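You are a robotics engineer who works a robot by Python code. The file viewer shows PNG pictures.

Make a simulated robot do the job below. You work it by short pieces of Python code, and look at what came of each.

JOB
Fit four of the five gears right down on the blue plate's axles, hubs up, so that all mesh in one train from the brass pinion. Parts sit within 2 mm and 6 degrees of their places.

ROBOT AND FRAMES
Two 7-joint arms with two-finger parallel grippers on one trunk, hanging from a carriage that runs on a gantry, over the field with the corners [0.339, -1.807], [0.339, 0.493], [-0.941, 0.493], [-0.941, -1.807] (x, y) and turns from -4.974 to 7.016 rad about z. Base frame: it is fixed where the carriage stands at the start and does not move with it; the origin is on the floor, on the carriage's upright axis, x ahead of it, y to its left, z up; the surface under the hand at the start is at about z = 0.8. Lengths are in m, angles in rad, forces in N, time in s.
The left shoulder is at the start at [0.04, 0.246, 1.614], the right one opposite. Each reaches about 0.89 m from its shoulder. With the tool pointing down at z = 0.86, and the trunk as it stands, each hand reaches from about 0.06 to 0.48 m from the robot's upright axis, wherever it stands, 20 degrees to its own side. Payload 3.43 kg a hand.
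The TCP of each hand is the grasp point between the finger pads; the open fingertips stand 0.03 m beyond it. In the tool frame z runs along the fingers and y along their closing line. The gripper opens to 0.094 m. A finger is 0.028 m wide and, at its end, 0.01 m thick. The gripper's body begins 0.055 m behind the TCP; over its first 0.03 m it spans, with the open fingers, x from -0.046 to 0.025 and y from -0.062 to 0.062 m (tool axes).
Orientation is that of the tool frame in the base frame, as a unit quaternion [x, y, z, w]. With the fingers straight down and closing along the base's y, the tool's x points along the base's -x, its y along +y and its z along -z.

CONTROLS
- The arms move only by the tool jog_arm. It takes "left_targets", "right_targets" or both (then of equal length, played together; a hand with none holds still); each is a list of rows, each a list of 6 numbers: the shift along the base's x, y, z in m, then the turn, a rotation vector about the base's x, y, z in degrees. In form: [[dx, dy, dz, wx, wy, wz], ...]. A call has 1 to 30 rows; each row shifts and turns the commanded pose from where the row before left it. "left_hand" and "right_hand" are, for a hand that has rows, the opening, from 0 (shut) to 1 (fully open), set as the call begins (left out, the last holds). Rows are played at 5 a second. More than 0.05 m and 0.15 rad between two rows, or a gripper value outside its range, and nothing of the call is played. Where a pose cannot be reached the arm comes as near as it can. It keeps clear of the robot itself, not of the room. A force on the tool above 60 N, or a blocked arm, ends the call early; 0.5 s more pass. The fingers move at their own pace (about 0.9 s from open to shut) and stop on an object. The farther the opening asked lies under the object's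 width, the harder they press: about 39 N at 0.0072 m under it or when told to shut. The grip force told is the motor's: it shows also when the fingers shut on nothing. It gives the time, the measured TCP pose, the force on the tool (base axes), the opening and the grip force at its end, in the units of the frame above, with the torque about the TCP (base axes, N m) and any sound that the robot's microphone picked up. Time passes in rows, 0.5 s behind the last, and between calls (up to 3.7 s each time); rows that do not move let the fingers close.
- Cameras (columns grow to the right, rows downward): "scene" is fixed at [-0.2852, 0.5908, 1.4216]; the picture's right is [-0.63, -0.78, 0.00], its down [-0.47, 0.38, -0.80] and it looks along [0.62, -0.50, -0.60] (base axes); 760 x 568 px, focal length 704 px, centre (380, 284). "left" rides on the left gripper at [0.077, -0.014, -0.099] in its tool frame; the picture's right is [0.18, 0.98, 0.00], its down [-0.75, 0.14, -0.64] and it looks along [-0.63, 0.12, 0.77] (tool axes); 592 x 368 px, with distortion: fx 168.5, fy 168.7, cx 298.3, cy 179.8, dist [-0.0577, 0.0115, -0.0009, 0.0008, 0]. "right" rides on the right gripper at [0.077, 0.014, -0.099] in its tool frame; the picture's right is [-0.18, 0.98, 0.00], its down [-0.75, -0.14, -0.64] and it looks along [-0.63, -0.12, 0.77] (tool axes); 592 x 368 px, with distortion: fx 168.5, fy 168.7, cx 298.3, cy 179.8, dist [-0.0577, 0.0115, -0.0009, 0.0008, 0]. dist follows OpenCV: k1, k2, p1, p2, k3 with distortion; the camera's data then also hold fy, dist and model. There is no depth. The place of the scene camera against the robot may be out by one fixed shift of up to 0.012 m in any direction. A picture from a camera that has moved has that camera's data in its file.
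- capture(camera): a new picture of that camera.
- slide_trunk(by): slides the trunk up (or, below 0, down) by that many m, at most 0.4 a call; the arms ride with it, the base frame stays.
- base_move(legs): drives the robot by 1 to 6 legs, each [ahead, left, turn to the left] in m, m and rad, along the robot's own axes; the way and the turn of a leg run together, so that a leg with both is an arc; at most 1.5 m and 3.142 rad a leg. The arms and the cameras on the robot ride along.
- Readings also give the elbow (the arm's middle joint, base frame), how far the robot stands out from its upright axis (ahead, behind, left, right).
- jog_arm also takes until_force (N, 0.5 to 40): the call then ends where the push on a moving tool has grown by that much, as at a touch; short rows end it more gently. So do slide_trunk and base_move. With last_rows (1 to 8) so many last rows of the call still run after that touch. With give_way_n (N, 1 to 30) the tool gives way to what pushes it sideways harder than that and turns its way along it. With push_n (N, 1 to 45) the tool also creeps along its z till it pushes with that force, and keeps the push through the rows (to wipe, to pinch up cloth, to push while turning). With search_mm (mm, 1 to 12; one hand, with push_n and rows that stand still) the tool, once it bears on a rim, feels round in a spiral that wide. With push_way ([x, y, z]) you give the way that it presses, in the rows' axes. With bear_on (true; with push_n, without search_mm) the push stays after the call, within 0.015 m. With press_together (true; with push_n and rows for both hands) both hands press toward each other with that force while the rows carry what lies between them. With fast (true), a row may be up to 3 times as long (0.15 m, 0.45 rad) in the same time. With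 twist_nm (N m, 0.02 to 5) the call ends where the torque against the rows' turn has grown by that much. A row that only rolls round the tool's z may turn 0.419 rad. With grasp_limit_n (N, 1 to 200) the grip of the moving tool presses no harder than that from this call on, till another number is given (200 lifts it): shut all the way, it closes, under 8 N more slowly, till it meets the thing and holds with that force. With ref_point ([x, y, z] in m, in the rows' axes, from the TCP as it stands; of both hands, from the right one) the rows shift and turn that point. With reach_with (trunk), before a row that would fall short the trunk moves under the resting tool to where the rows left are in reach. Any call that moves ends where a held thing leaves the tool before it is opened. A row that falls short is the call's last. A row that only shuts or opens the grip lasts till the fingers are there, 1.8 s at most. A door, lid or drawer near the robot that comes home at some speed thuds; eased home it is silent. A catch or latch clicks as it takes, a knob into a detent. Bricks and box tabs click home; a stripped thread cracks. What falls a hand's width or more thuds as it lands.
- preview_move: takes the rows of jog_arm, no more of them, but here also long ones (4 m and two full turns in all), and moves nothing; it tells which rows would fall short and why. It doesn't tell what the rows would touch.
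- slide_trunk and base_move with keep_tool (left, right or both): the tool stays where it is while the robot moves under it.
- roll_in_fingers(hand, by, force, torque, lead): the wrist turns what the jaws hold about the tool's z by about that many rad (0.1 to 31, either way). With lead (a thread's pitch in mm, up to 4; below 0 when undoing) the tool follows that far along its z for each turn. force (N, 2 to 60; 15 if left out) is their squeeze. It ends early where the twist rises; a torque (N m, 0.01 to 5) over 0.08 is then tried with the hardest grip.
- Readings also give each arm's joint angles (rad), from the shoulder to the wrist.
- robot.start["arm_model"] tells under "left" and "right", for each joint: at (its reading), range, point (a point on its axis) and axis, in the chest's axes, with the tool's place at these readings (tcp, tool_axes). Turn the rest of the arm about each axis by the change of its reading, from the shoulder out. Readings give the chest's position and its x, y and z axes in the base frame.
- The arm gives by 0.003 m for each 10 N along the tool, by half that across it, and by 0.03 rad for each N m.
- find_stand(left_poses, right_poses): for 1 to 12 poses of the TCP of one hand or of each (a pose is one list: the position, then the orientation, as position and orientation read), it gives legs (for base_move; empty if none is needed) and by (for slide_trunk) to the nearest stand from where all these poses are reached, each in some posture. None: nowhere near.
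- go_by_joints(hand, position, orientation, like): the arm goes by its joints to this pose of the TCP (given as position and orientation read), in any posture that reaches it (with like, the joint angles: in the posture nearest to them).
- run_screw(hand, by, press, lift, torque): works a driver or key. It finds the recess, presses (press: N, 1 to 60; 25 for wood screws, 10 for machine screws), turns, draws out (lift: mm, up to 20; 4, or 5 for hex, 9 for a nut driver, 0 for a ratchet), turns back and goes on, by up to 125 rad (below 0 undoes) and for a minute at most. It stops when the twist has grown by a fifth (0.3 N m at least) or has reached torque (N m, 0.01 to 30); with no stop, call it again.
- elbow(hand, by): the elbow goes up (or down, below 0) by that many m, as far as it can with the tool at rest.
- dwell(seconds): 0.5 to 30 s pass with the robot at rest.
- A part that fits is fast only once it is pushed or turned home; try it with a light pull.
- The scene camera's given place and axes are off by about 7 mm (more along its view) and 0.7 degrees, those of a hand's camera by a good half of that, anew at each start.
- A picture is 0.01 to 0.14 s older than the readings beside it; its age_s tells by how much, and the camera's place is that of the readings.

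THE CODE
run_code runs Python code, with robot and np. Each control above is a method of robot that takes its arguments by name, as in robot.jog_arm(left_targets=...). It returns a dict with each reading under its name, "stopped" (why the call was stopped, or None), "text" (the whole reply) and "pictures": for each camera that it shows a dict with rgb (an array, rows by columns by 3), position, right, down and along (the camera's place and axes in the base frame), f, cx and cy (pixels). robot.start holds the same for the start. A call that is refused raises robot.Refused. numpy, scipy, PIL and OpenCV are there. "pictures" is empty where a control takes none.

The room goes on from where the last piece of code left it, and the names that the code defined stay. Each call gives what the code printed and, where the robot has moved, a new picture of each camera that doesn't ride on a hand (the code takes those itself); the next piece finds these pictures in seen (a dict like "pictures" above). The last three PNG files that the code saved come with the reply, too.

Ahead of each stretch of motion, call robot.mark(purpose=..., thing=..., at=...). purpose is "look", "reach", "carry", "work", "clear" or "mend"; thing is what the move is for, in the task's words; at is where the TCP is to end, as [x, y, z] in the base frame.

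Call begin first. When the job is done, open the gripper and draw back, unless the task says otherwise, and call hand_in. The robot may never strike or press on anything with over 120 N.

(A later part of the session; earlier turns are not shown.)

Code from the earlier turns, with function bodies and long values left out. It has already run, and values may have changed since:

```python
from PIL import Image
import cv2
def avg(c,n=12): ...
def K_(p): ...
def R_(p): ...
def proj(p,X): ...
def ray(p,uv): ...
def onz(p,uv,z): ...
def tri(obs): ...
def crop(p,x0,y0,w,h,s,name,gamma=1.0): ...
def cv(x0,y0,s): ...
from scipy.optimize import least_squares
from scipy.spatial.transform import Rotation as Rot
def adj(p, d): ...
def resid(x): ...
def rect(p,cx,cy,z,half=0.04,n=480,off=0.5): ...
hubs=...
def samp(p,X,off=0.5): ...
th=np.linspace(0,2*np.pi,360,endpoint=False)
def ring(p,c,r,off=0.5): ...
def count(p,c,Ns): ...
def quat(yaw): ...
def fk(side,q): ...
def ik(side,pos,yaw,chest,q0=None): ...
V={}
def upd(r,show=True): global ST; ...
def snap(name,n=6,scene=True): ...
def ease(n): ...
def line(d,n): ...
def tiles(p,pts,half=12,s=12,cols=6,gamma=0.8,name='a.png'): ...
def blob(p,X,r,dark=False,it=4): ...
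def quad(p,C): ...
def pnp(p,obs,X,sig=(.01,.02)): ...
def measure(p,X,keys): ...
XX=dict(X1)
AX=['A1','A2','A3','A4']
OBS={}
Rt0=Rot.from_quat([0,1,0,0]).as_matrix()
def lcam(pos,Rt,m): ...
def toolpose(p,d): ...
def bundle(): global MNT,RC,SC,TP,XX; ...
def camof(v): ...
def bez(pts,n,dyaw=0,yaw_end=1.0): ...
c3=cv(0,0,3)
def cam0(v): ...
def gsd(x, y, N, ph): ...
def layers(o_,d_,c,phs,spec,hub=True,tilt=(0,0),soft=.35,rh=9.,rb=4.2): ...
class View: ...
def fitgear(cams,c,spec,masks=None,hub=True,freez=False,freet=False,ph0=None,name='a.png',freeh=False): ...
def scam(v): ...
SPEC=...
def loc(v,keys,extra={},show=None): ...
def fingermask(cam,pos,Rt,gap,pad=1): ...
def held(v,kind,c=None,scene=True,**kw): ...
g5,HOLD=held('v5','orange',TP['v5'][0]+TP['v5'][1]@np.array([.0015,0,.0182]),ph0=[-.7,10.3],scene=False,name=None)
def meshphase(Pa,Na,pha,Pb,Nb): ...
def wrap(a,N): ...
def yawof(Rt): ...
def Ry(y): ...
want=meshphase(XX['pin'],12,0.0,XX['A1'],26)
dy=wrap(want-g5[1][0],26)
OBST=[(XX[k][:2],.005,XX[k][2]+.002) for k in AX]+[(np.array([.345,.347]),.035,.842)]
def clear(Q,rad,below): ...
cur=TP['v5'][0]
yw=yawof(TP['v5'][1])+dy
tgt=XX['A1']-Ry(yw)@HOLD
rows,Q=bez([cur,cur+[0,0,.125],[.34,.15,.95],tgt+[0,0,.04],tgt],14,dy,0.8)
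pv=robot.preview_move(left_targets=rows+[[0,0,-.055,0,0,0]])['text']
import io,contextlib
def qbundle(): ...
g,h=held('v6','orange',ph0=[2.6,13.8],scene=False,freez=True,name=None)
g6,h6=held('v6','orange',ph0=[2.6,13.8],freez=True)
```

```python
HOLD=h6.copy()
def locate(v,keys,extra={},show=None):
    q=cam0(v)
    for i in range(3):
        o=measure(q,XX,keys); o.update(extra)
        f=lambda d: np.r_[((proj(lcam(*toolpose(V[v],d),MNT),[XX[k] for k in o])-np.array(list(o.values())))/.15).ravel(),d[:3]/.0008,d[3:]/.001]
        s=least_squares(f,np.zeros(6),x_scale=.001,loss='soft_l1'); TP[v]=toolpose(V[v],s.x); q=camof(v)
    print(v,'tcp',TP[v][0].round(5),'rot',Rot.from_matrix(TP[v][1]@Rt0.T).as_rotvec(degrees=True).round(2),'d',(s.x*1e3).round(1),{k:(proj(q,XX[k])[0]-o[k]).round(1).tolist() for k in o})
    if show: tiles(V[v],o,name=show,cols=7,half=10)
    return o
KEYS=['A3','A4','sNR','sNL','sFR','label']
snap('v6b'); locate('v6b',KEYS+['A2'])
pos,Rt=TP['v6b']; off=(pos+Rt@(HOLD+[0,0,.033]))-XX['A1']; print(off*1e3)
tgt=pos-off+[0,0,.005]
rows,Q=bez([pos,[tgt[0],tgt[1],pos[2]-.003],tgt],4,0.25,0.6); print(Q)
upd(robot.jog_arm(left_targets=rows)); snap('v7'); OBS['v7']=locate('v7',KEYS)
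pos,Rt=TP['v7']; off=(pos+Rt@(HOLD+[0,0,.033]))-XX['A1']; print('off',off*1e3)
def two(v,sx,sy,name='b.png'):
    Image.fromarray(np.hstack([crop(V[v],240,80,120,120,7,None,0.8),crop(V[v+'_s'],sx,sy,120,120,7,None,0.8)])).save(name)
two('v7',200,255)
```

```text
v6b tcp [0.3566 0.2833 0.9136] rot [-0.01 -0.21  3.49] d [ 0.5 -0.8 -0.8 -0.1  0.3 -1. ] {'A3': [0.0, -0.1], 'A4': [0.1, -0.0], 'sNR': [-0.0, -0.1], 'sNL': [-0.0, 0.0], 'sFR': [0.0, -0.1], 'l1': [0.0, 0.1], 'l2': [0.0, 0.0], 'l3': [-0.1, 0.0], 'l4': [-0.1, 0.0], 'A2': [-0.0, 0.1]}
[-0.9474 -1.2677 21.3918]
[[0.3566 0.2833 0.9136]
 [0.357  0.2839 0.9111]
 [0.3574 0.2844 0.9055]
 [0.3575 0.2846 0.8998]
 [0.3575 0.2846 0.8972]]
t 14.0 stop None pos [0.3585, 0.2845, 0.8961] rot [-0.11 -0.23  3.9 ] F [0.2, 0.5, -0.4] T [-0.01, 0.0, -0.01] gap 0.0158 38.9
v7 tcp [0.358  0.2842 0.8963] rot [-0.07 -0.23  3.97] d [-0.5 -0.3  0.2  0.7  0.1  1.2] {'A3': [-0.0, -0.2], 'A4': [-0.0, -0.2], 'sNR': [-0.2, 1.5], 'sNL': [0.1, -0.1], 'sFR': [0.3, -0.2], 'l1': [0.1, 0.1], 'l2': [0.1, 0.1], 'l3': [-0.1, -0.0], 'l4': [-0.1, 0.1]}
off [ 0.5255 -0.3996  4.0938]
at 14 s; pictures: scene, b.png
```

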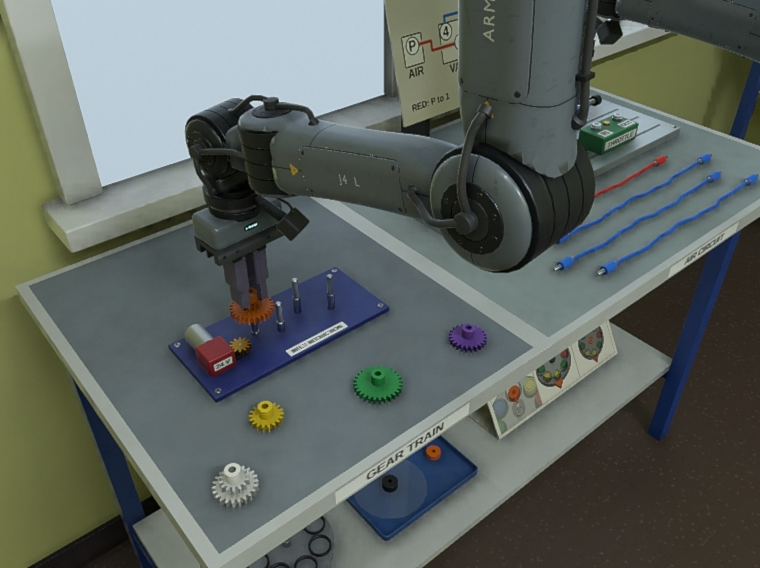

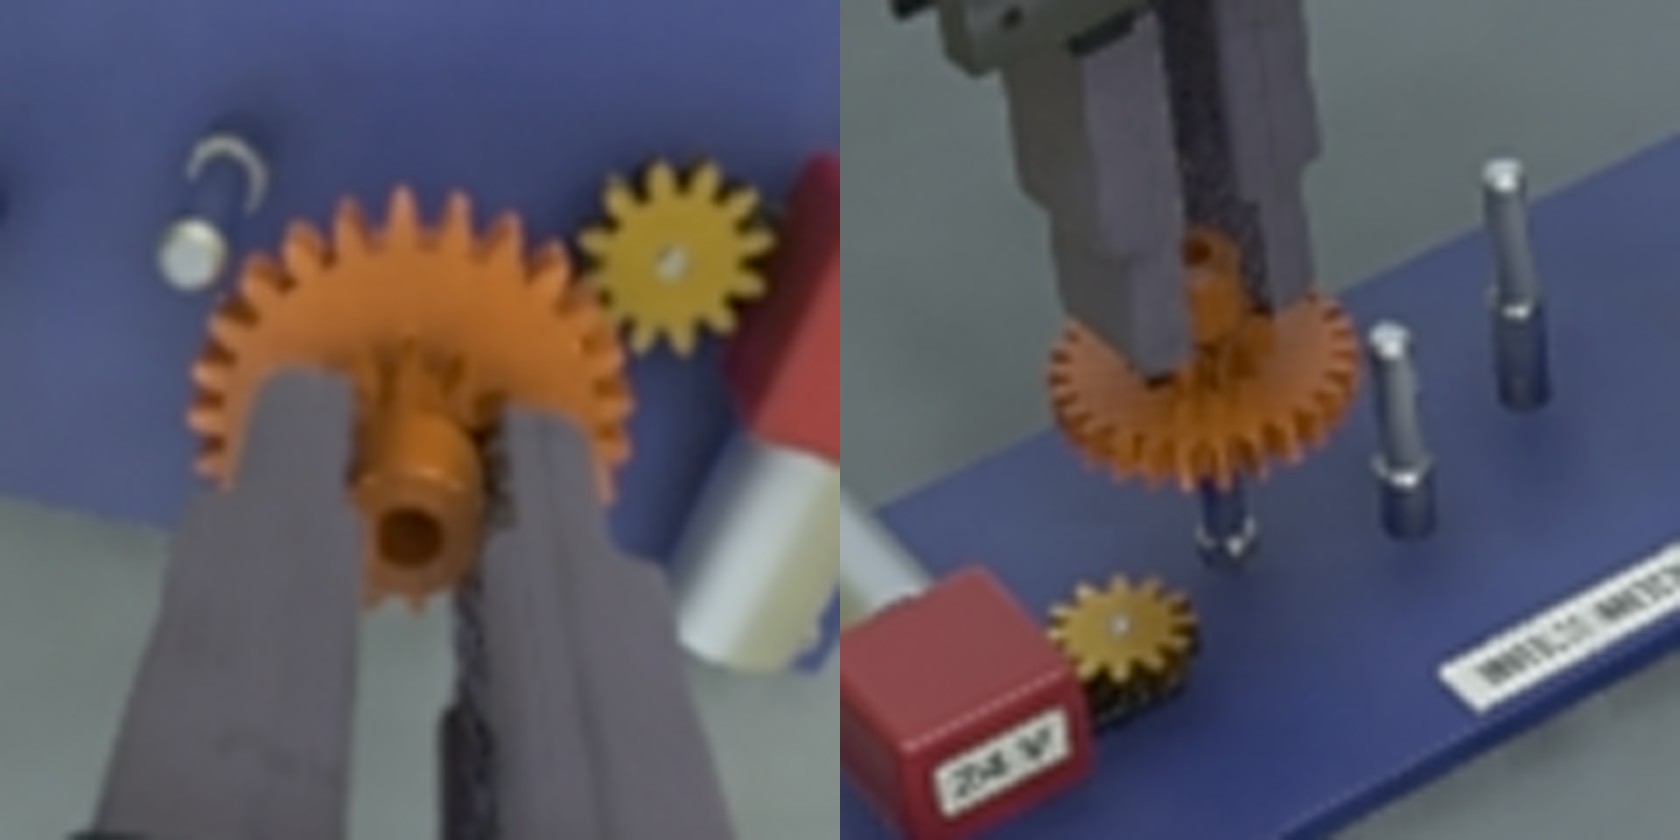

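```python
OBS['v7'].pop('sNR')
rows=[[-0.0004,0.0003,-0.0015,0,0,0],[0,0,-0.002,0,0,0],[0,0,-0.002,0,0,0],[0,0,-0.002,0,0,0]]+[[0,0,-0.004,0,0,0]]*4+[[0,0,-0.0025,0,0,0]]*6
r=upd(robot.jog_arm(left_targets=rows,until_force=8)); print(r['text'])
snap('v8'); o=locate('v8',['A3','A4','sNL','sFR','label'])
pos,Rt=TP['v8']; off=(pos+Rt@(HOLD+[0,0,.033]))-XX['A1']; print('off',off*1e3,'bottom z',off[2]+XX['A1'][2])
two('v8',200,265)
```

```text
t 17.4 stop stopped in row 14 (left hand): the force on the tool changed by as much as was asked; the commanded pose now lies on the row's line, as far along as the tool got pos [0.3585, 0.2856, 0.8633] rot [-0.11 -0.23  3.9 ] F [0.4, 0.3, 1.0] T [-0.03, 0.0, 0.01] gap 0.0158 39.1
clock: 17.4
left_position: [0.3585, 0.2856, 0.8633]
left_orientation: [-0.034, 0.999, -0.001, 0.002]
left_wrist_force: [0.4, 0.3, 1.0]
left_torque: [-0.03, 0.0, 0.01]
left_finger_gap: 0.0158
left_finger_force: 39.1
left_joint angles: [-0.169, -0.047, 0.12, 1.548, 0.126, -1.368, -0.18]
left_elbow: [0.0129, 0.2326, 1.1532]
right_position: [0.3406, -0.2583, 1.0021]
right_orientation: [-0.001, 1.0, 0.0, 0.0]
right_wrist_force: [0.1, -0.6, -0.4]
right_torque: [0.03, -0.01, 0.0]
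right_finger_gap: 0.094
right_finger_force: 0.1
right_joint angles: [-0.272, 0.017, 0.003, 2.021, 0.099, -1.749, -0.096]
right_elbow: [-0.0215, -0.252, 1.1605]
left joints allow a turn about the tool's z of: [5.585, -1.222]
trunk travel left (down, up): [-0.647, 0.134]
robot x, y, heading: [-0.0025, -0.001, 0.002]
stands out: [0.405, 0.094, 0.335, 0.321]
chest position: [-0.0009, 0.0005, 1.4928]
chest axes: [[1.0, 0.0, 0.0], [0.0, 1.0, 0.0], [0.0, 0.0, 1.0]]
stopped in row 14 (left hand): the force on the tool changed by as much as was asked; the commanded pose now lies on the row's line, as far along as the tool got
v8 tcp [0.3578 0.2846 0.8629] rot [-0.09 -0.2   3.95] d [-0.7 -1.  -0.4  0.4  0.6  0.9] {'A3': [0.0, -0.0], 'A4': [0.0, -0.2], 'sNL': [0.1, -0.1], 'sFR': [0.2, -0.2], 'l1': [0.0, 0.2], 'l2': [0.1, 0.0], 'l3': [-0.4, 0.0], 'l4': [-0.3, 0.2]}
off [  0.2185  -0.04   -29.3105] bottom z 0.8119538906664987
at 17 s; pictures: scene, b.png
```

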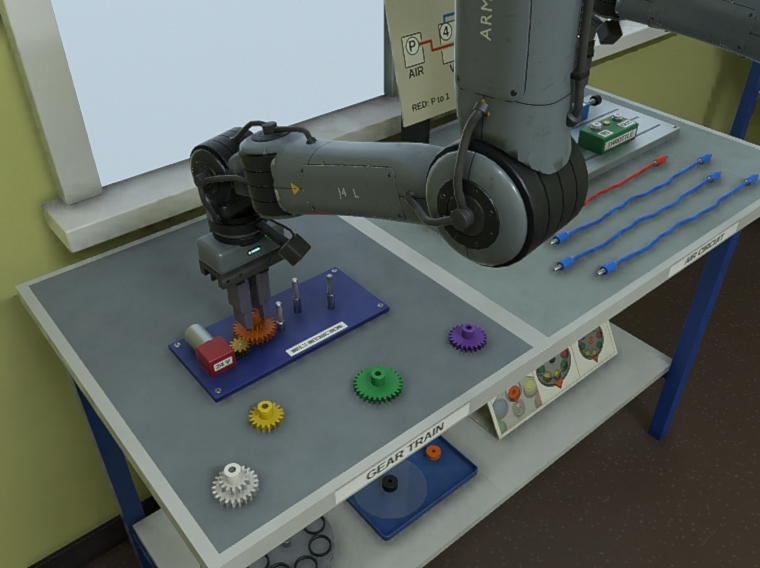

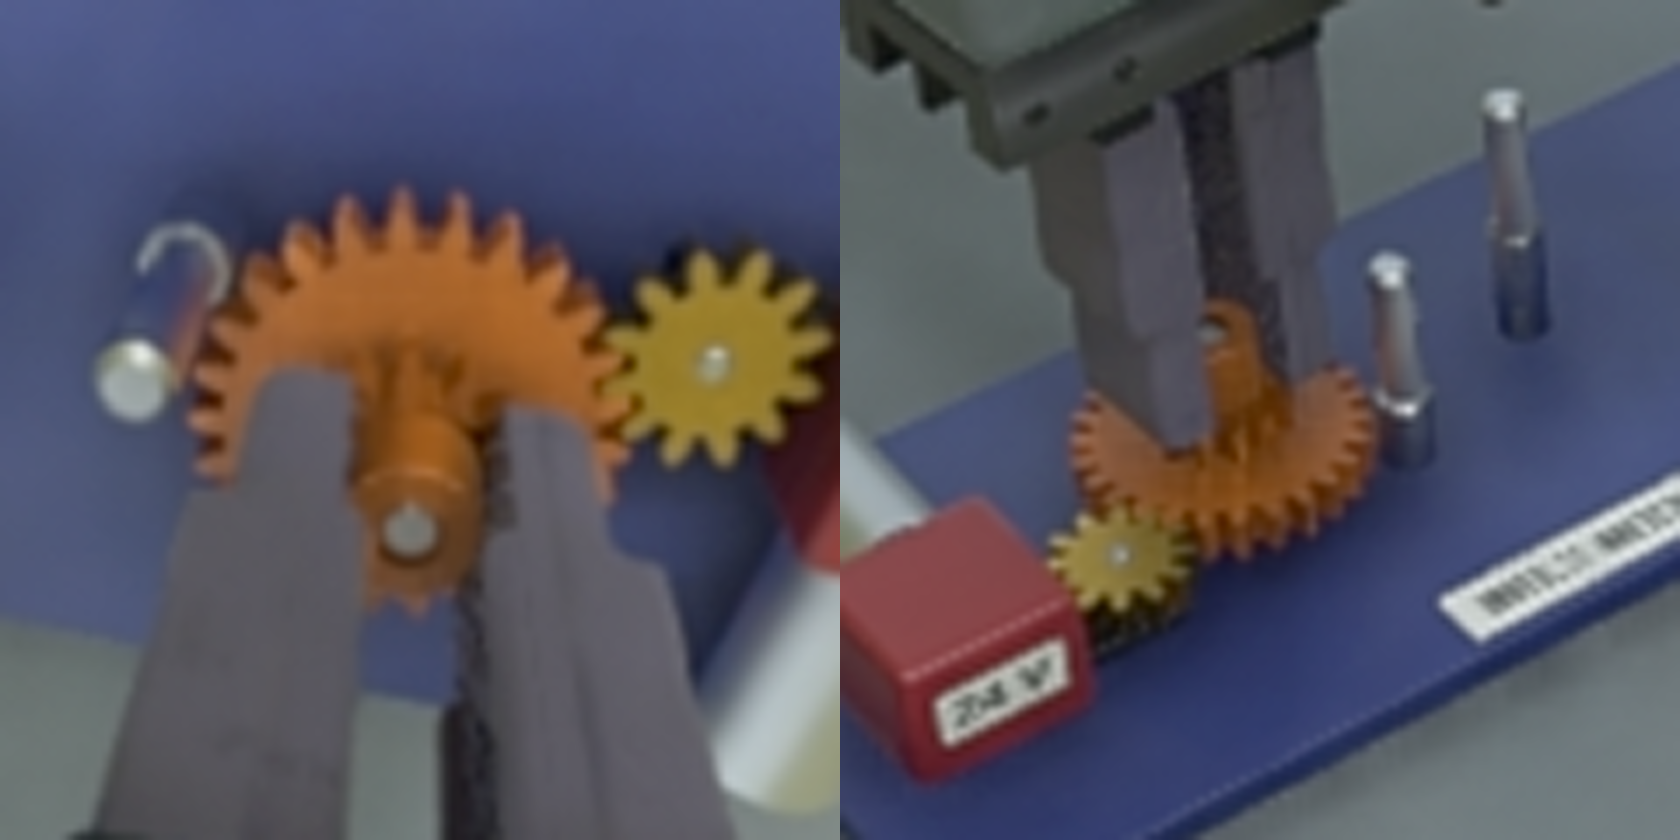

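```python
for k in AX:
    out=[]
    for v in['v1','v2','v3']:
        q=camof(v); zs=np.arange(.806,.838,.0002); d=q['position'][:2]-XX[k][:2]; sel=np.cos(th-np.arctan2(d[1],d[0]))>0.3
        zs=zs[zs<XX[k][2]-.02]
        b_=[ring(q,(XX[k][0],XX[k][1],z),.0044)[sel,:2].mean() for z in zs]; out.append(round(zs[np.argmax(b_)],4))
    print(k,'shoulder',np.array(out))
SPEC={'orange':[(26,-24.2,-33.5),(12,-14.2,-24.2)],'white':[(22,-24.2,-33.5),(14,-14.2,-24.2)],'green':[(28,-14.2,-23.5)],'yellow':[(18,-14.2,-23.5)],'purple':[(24,-14.2,-23.5)],'pin':[(12,0,-10)]}
GF={}; ims=[]
for k,z in[('white',.8307),('green',.8208),('yellow',.8208),('purple',.8208)]:
    c=onz(SC,hubs[k],z)[0]; print(k,c)
    if k!='white':
        N=SPEC[k][0][0]
        for n in(N-2,N-1,N+1,N+2): print(n,end=' '); fitgear([scam('v8')],c,[(n,-14.2,-23.5)],name=None)
    GF[k]=fitgear([scam('v8')],c,SPEC[k],name='t.png'); ims.append(np.array(Image.open('t.png'))[::2,::2])
Image.fromarray(np.vstack(ims)).save('t.png')
```

```text
A1 shoulder [0.8122 0.8112 0.8126]
A2 shoulder [0.8224 0.822  0.822 ]
A3 shoulder [0.8316 0.8316 0.8312]
A4 shoulder [0.8318 0.8318 0.831 ]
white [0.1676 0.4258 0.8307]
centre [0.1679 0.4256 0.8307] phase [12.74 20.05] tilt [0. 0.] rms 10.7 
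green [0.1876 0.2169 0.8208]
26 centre [0.1866 0.2168 0.8208] phase [5.58] tilt [0. 0.] rms 8.91 
27 centre [0.1864 0.2174 0.8208] phase [11.65] tilt [0. 0.] rms 7.25 
29 centre [0.1879 0.216  0.8208] phase [7.81] tilt [0. 0.] rms 6.78 
30 centre [0.1886 0.2157 0.8208] phase [0.85] tilt [0. 0.] rms 7.7 
centre [0.1873 0.2168 0.8208] phase [3.63] tilt [0. 0.] rms 5.83 
yellow [0.2291 0.3492 0.8208]
16 centre [0.229  0.3488 0.8208] phase [12.54] tilt [0. 0.] rms 13.35 
17 centre [0.228  0.3493 0.8208] phase [8.1] tilt [0. 0.] rms 10.69 
19 centre [0.23   0.3486 0.8208] phase [5.24] tilt [0. 0.] rms 9.92 
20 centre [0.2293 0.3489 0.8208] phase [13.18] tilt [0. 0.] rms 11.24 
centre [0.229  0.349  0.8208] phase [16.58] tilt [0. 0.] rms 8.63 
purple [0.1774 0.0733 0.8208]
22 centre [0.1769 0.0739 0.8208] phase [0.83] tilt [0. 0.] rms 7.74 
23 centre [0.1774 0.0731 0.8208] phase [5.96] tilt [0. 0.] rms 6.66 
25 centre [0.1784 0.0721 0.8208] phase [2.15] tilt [0. 0.] rms 7.47 
26 centre [0.1787 0.0717 0.8208] phase [6.99] tilt [0. 0.] rms 7.83 
centre [0.1782 0.0725 0.8208] phase [11.7] tilt [0. 0.] rms 7.1
at 17 s; pictures: t.png
```

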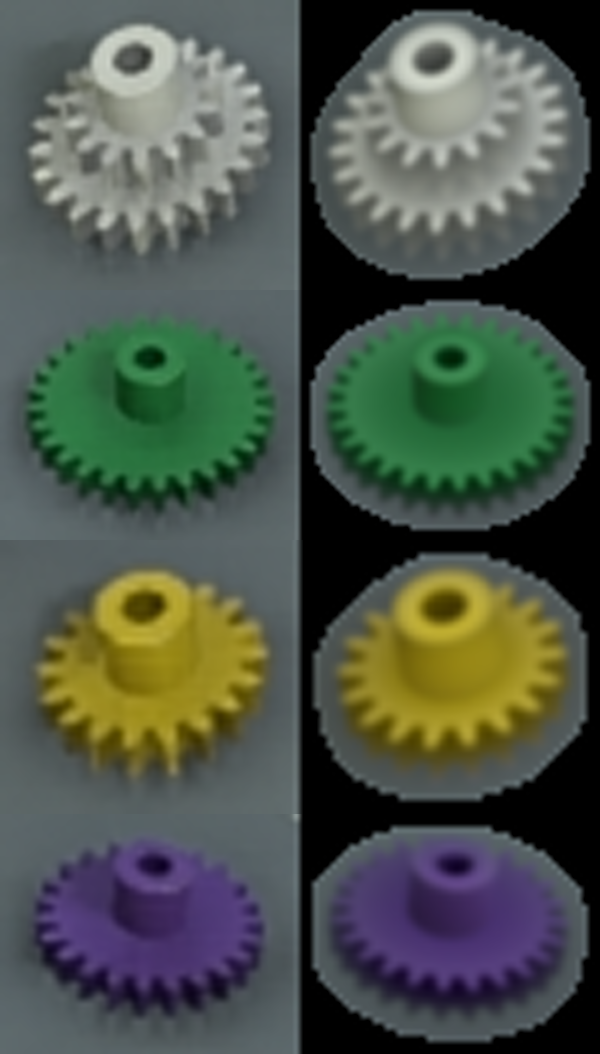

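```python
want=meshphase(XX['A1'],12,13.8,XX['A2'],22); dph=wrap(want-GF['white'][1][0],22); print(want,dph)
cur=TP['v8'][0]; yw0=yawof(TP['v8'][1]); gy=33-dph
W=GF['white'][0]; tgt=np.array([W[0],W[1],0.880])
rows,Q=bez([cur,cur+[0,0,.07],cur+[0,0,.075],tgt+[0,0,.05],tgt],14)
n=len(rows); tt=np.clip((np.linspace(0,1,n+1)-0.22)/0.68,0,1); yy=np.diff((gy-yw0)*tt*tt*(3-2*tt))
for r_,y_ in zip(rows,yy): r_[5]=float(y_)
print(Q,yy.max())
pv=robot.preview_move(left_targets=rows+[[0,0,-.031,0,0,0]])['text']; print(pv); assert 'short' not in pv
robot.mark(purpose='clear',thing='orange gear',at=cur.tolist())
upd(robot.jog_arm(left_targets=[[0]*6],left_hand=0.29)); snap('v9')
robot.mark(purpose='reach',thing='white gear',at=[float(W[0]),float(W[1]),0.849])
upd(robot.jog_arm(left_targets=rows)); snap('v10'); print(tgt)
crop(V['v10'],0,0,592,368,3,'a.png'); two('v9',200,265)
```

```text
2.725418066410146 6.346513092873856
[[0.3578 0.2846 0.8629]
 [0.3578 0.2846 0.8672]
 [0.3576 0.2847 0.8791]
 [0.3554 0.2864 0.8973]
 [0.3439 0.2949 0.9153]
 [0.3232 0.3103 0.9239]
 [0.2993 0.328  0.9263]
 [0.2742 0.3466 0.9256]
 [0.2493 0.3652 0.9226]
 [0.2256 0.3828 0.9178]
 [0.2042 0.3986 0.9114]
 [0.1865 0.4118 0.9034]
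 [0.1739 0.4211 0.8939]
 [0.1684 0.4252 0.8842]
 [0.1679 0.4256 0.88  ]] 3.5453833613115453
every row is in reach
t 18.2 stop None pos [0.3584, 0.2855, 0.8633] rot [-0.11 -0.23  3.9 ] F [0.2, 0.1, 1.5] T [0.02, -0.04, -0.02] gap 0.0275 0.1
t 22.5 stop None pos [0.1676, 0.4257, 0.8793] rot [-0.12  0.   26.6 ] F [0.1, 0.0, -0.6] T [0.01, 0.0, 0.0] gap 0.0275 0.1
[0.1679 0.4256 0.88  ]
at 23 s; pictures: scene, a.png, b.png
```

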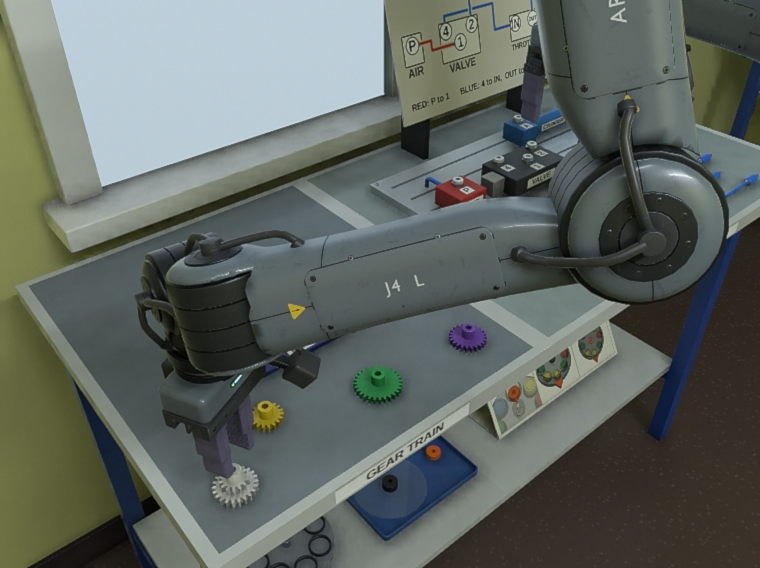

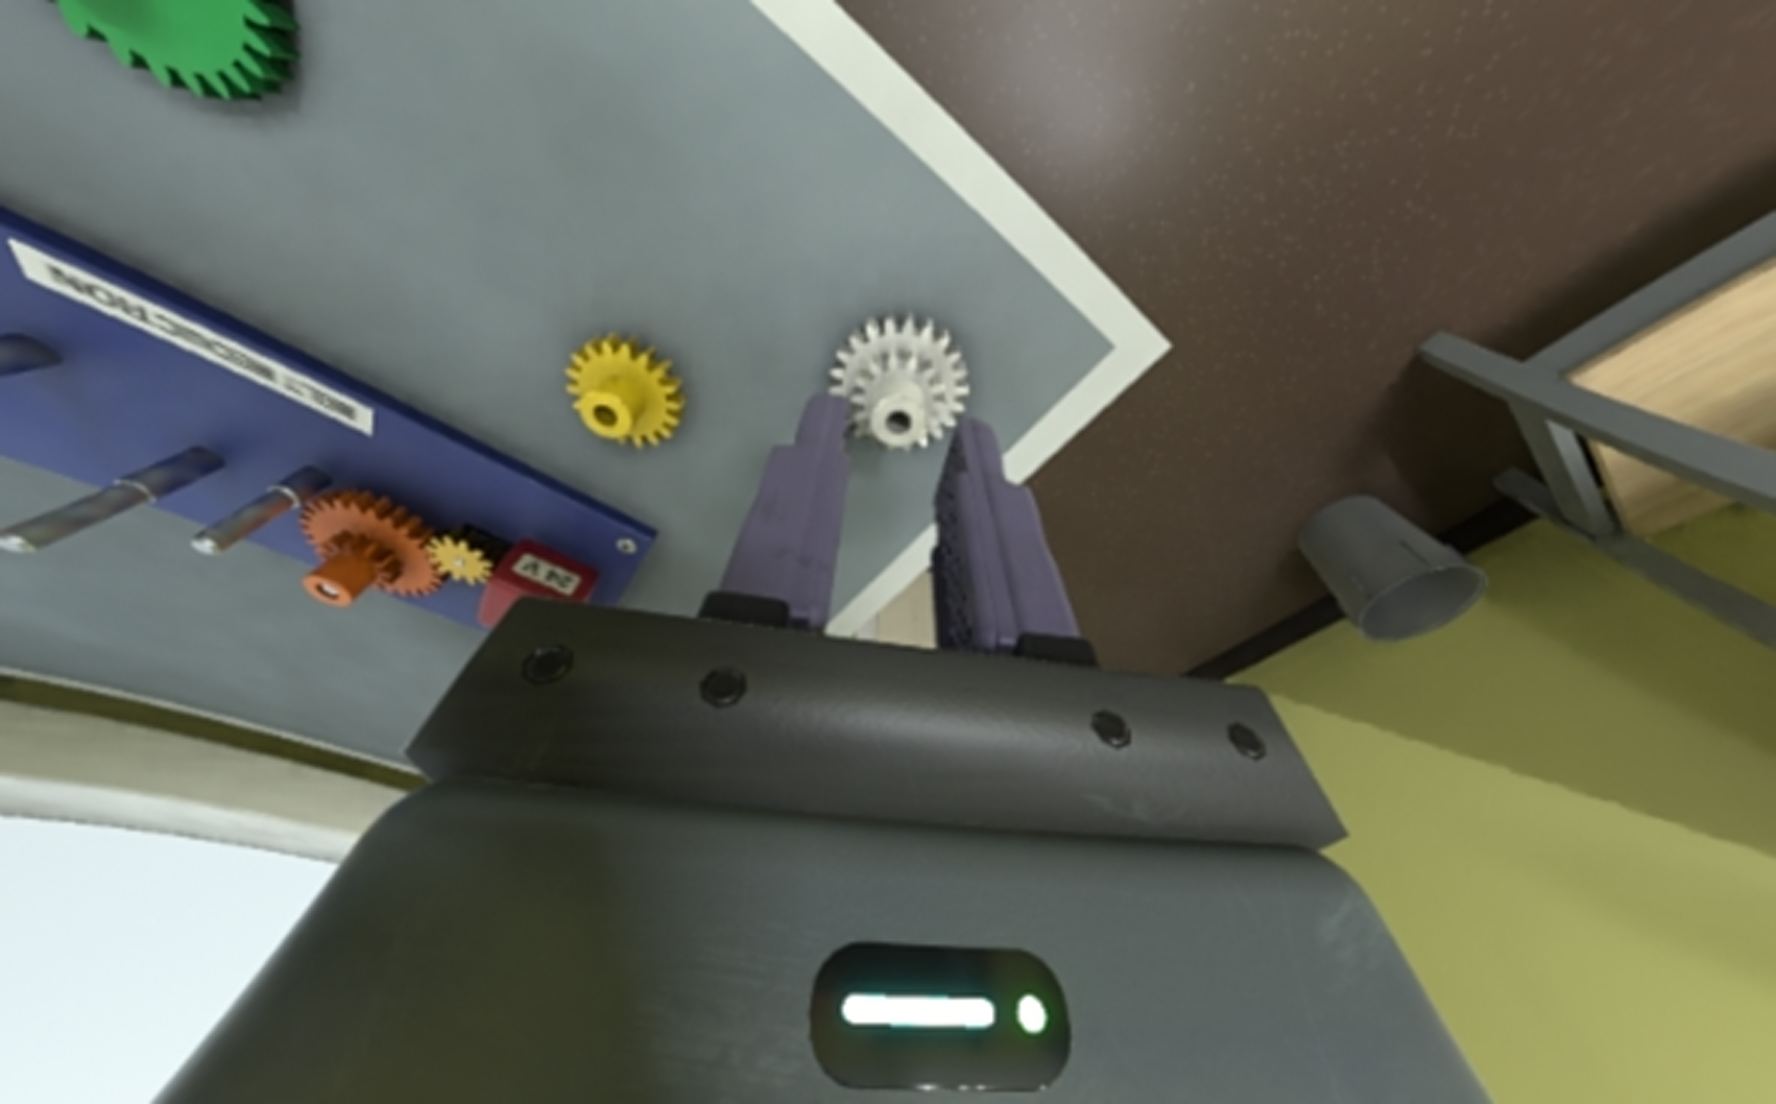

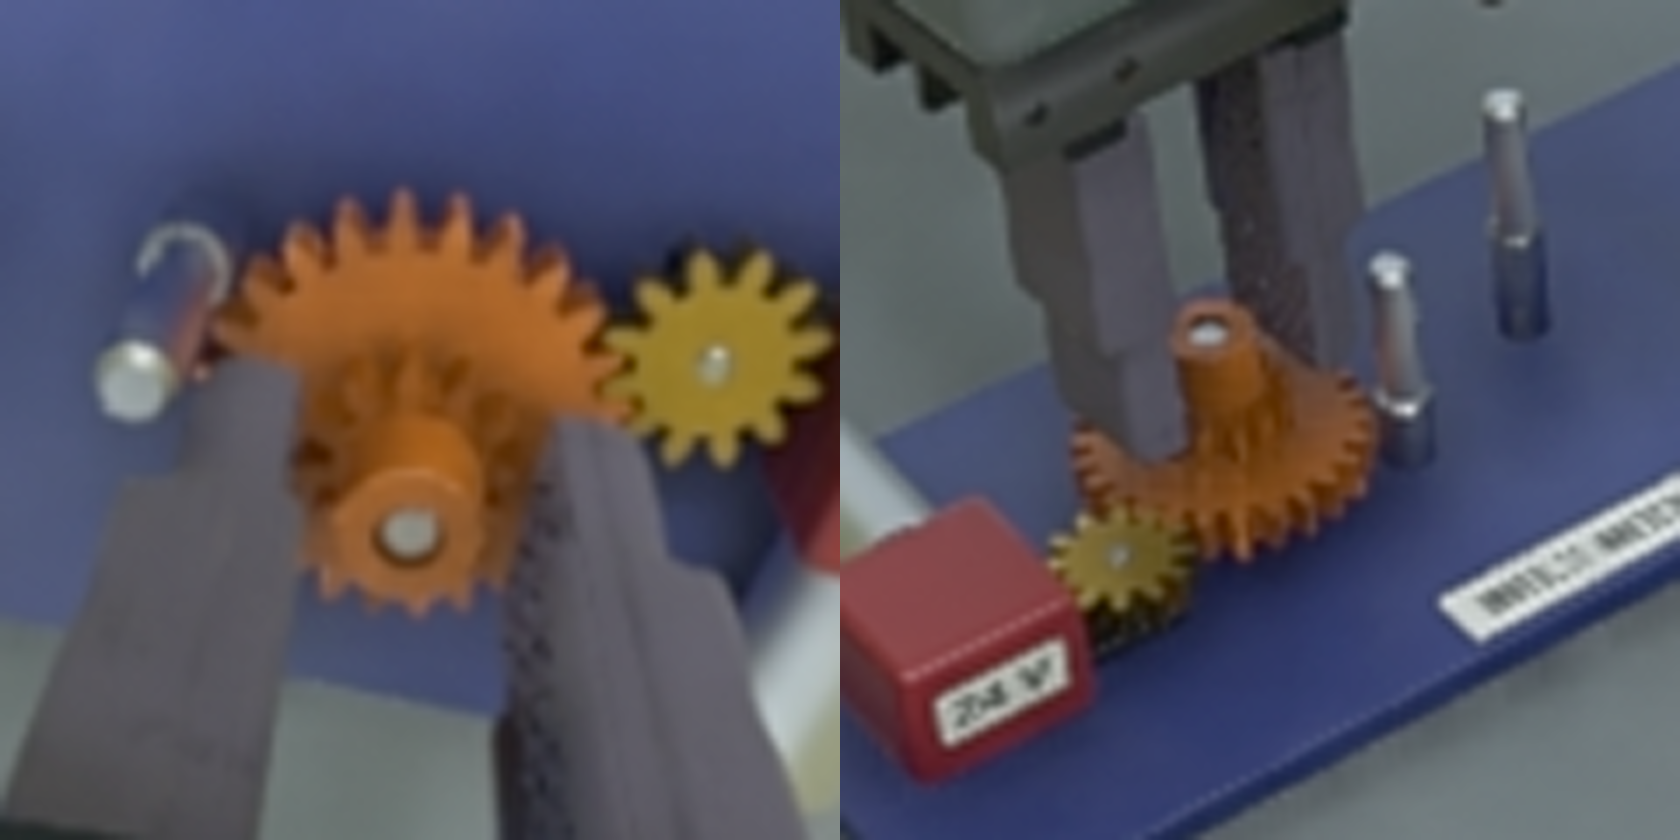

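```python
XX['white']=W.copy()
o=locate('v10',['sNL','label','yellow'],show='c.png')
gw,h=held('v10','white',W,ph0=GF['white'][1],scene=False)
locate('v9',['A3','A4','sNL','sFR','label'])
g9,_=held('v9','orange',np.r_[XX['A1'][:2],.845],ph0=[2.8,13.8],freez=True,name=None)
q=camof('v10')
Image.fromarray(np.hstack([rect(q,*W,half=.025,n=600),rect(q,*XX['yellow'],half=.025,n=600),rect(scam('v9'),*GF['green'][0],half=.025,n=600)])).save('b.png')
```

```text
v10 tcp [0.1676 0.4246 0.8799] rot [-0.15  0.01 26.55] d [-0.  -1.1  0.6 -0.7  0.  -0.8] {'sNL': [-0.1, -0.3], 'l1': [0.1, 0.0], 'l2': [0.1, 0.3], 'l3': [0.0, 0.0], 'l4': [-0.1, -0.1], 'yellow': [-0.0, 0.1]}
centre [0.168  0.4261 0.8307] phase [12.67 19.6 ] tilt [0. 0.] rms 12.13 
in tool mm [-1.07  1.28 49.19]
v9 tcp [0.3577 0.2845 0.8629] rot [-0.1  -0.19  3.95] d [-0.7 -1.  -0.4  0.2  0.8  1. ] {'A3': [0.0, 0.0], 'A4': [0.1, -0.2], 'sNL': [0.0, -0.2], 'sFR': [0.2, -0.2], 'l1': [0.0, 0.3], 'l2': [0.1, 0.1], 'l3': [-0.4, -0.0], 'l4': [-0.3, 0.2]}
centre [0.3568 0.2846 0.8446] phase [ 3.08 14.1 ] tilt [0. 0.] rms 12.25 
in tool mm [ 0.93  0.14 18.3 ]
at 23 s; pictures: c.png, a.png, b.png
```

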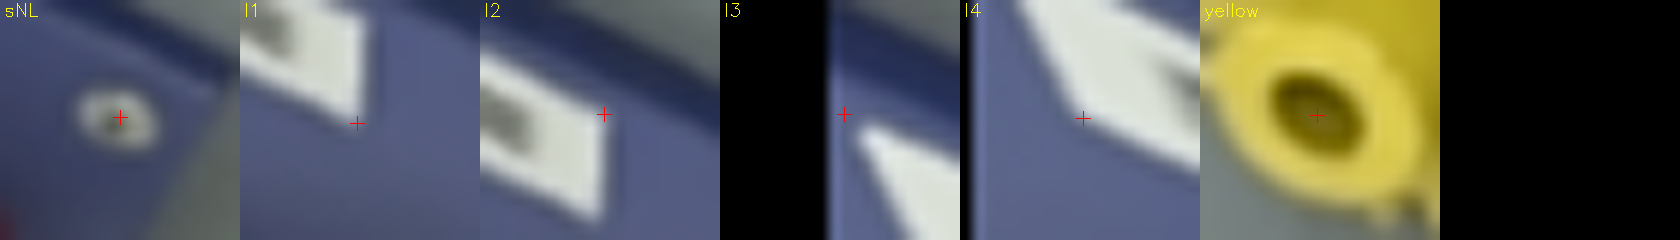

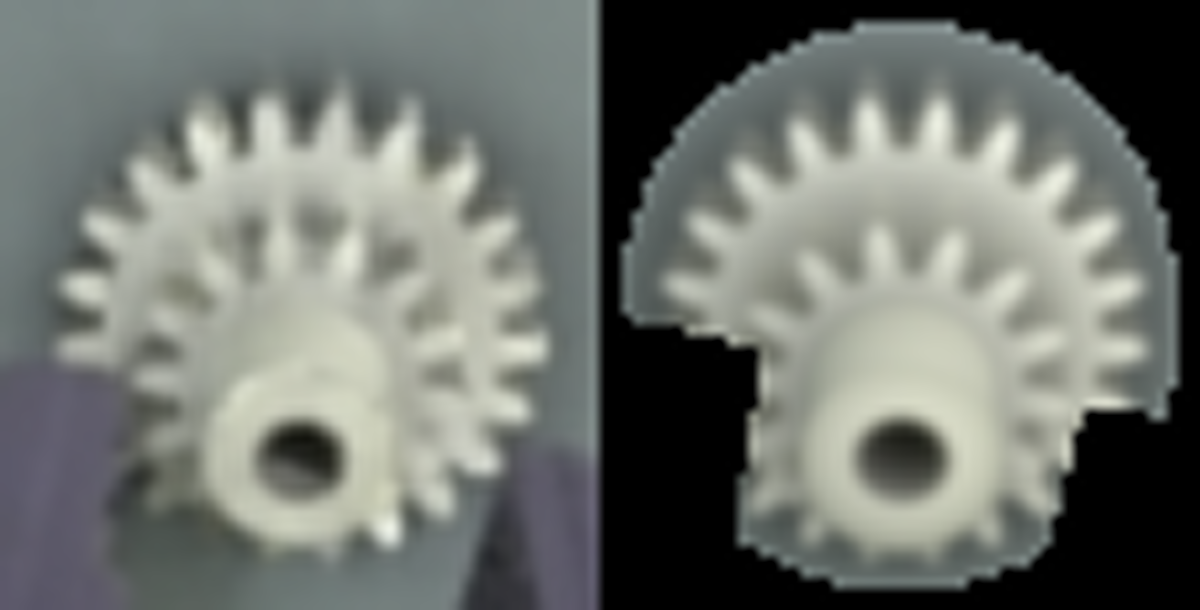

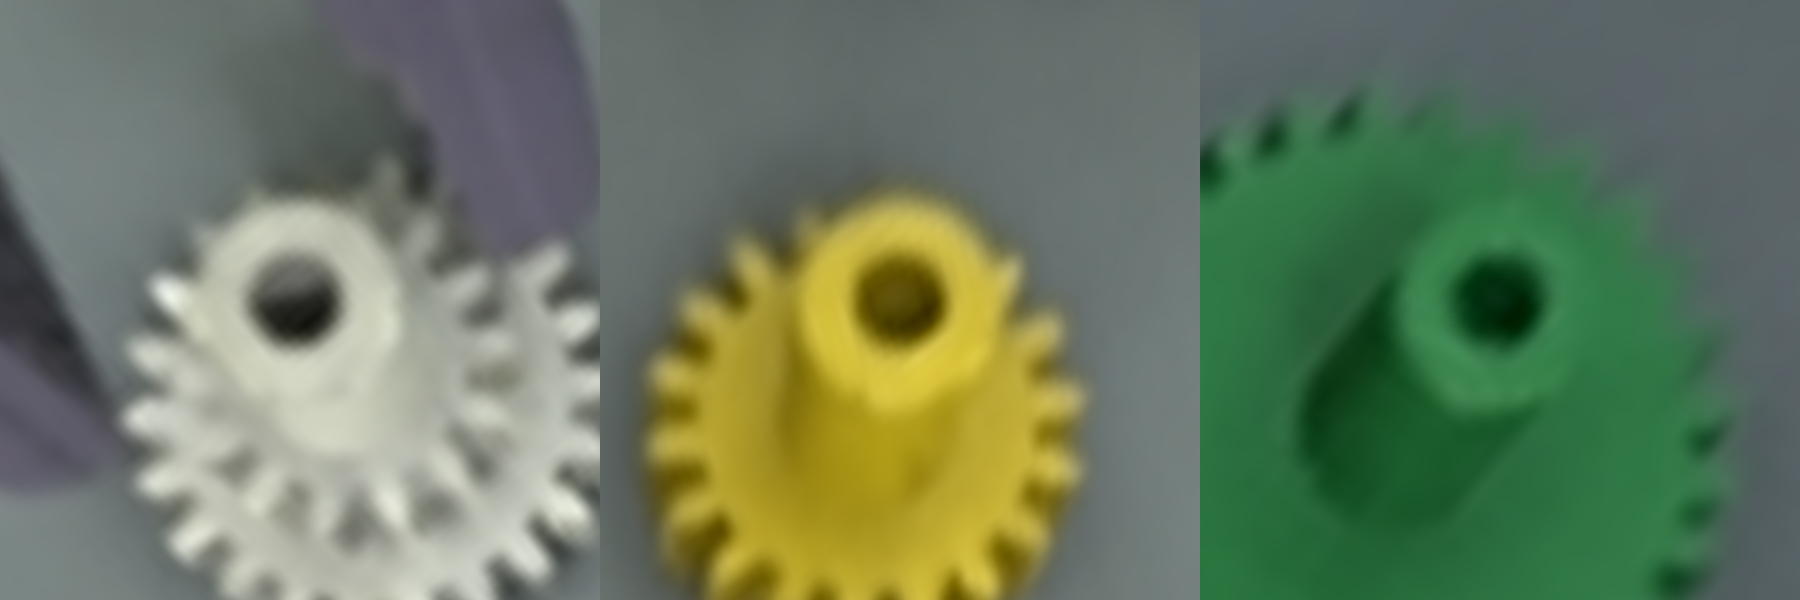

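```python
def grasp(vh,g,kind,va,vb,keys):
    cur=TP[vh][0]; tgt=g[0]+[0,0,.0185]
    rows,Q=bez([cur,[tgt[0],tgt[1],cur[2]-.004],tgt],5)
    upd(robot.jog_arm(left_targets=rows,left_hand=0.34)); snap(va); locate(va,keys)
    ga,h=held(va,kind,g[0],ph0=g[1],scene=False,name=None)
    if abs(h[0])>.003 or abs(h[1])>.002 or not .0165<h[2]<.0215: print('NOT closing'); return ga,h
    upd(robot.jog_arm(left_targets=[[0]*6],left_hand=0.0)); snap(vb); locate(vb,keys)
    c=TP[vb][0]+TP[vb][1]@(h*[1,0,1]); c[2]=g[0][2]
    return held(vb,kind,c,ph0=ga[1],scene=False)
gw2,HOLD=grasp('v10',gw,'white','v11','v12',['sNL','label','yellow'])
two(list(TP)[-1],175,420)
```

```text
t 24.0 stop None pos [0.1675, 0.4279, 0.8492] rot [-0.12 -0.12 26.49] F [-0.1, 0.0, -0.7] T [0.0, -0.01, 0.03] gap 0.0318 0.1
code10:24: RuntimeWarning: invalid value encountered in scalar divide
  pts.append(Q+n*(s@w/w.sum()))
Traceback (most recent call last):
  File "code24", line 11, in <module>
    gw2,HOLD=grasp('v10',gw,'white','v11','v12',['sNL','label','yellow'])
             ~~~~~^^^^^^^^^^^^^^^^^^^^^^^^^^^^^^^^^^^^^^^^^^^^^^^^^^^^^^^
  File "code24", line 5, in grasp
    upd(robot.jog_arm(left_targets=rows,left_hand=0.34)); snap(va); locate(va,keys)
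                                                                    ~~~~~~^^^^^^^^^
  File "code19", line 8, in locate
    s=least_squares(f,np.zeros(6),x_scale=.001,loss='soft_l1'); TP[v]=toolpose(V[v],s.x); q=camof(v)
ValueError: Residuals are not finite in the initial point.
at 24 s; pictures: scene
```

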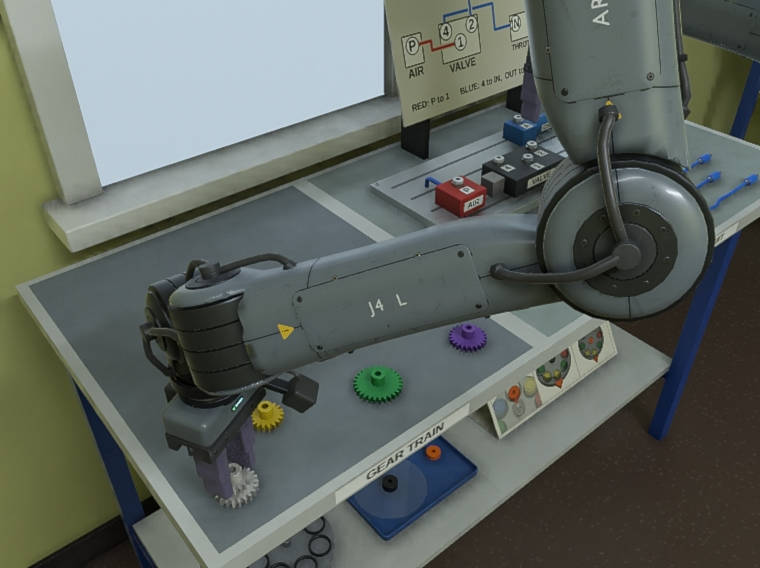

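```python
def inview(p,X,m=5):
    uv=proj(p,X); H,W=p['rgb'].shape[:2]
    return bool(np.all((uv[:,0]>m)&(uv[:,0]<W-m)&(uv[:,1]>m)&(uv[:,1]<H-m)))
_measure=measure
def measure(p,X,keys):
    o=_measure(p,X,[k for k in keys if k!='label' and inview(p,X[k],9)])
    if 'label' in keys:
        L=[X[j] for j in['l1','l2','l3','l4']]
        if inview(p,L,3): o.update(_measure(p,X,['label']))
    return o
def closeon(g,kind,va,vb,keys):
    locate(va,keys)
    ga,h=held(va,kind,g[0],ph0=g[1],scene=False,name=None)
    if abs(h[0])>.003 or abs(h[1])>.002 or not .0165<h[2]<.0215: print('NOT closing'); return ga,h
    upd(robot.jog_arm(left_targets=[[0]*6],left_hand=0.0)); snap(vb); locate(vb,keys)
    c=TP[vb][0]+TP[vb][1]@(h*[1,0,1]); c[2]=g[0][2]
    return held(vb,kind,c,ph0=ga[1],scene=False)
gw2,HOLD=closeon(gw,'white','v11','v12',['sNL','yellow'])
two(list(TP)[-1],175,420)
```

```text
v11 tcp [0.1695 0.427  0.8492] rot [-0.12 -0.1  26.49] d [ 2.  -0.9 -0.  -0.1  0.3  0. ] {'sNL': [0.0, -0.3], 'yellow': [-0.1, 0.1]}
centre [0.1682 0.4257 0.8307] phase [12.48 18.53] tilt [0. 0.] rms 10.34 
in tool mm [ 1.8  -0.51 18.45]
t 24.7 stop None pos [0.1673, 0.4278, 0.8491] rot [-0.12 -0.12 26.49] F [-0.3, 0.0, 0.1] T [-0.05, 0.0, 0.05] gap 0.0148 38.5
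v12 tcp [0.1692 0.4267 0.8492] rot [-0.12 -0.09 26.5 ] d [ 1.9 -1.1  0.1 -0.2  0.4  0.2] {'sNL': [0.1, -0.4], 'yellow': [-0.1, 0.2]}
centre [0.1681 0.4261 0.8307] phase [12.62 18.85] tilt [0. 0.] rms 10.09 
in tool mm [ 1.29 -0.01 18.49]
at 25 s; pictures: scene, a.png, b.png
```

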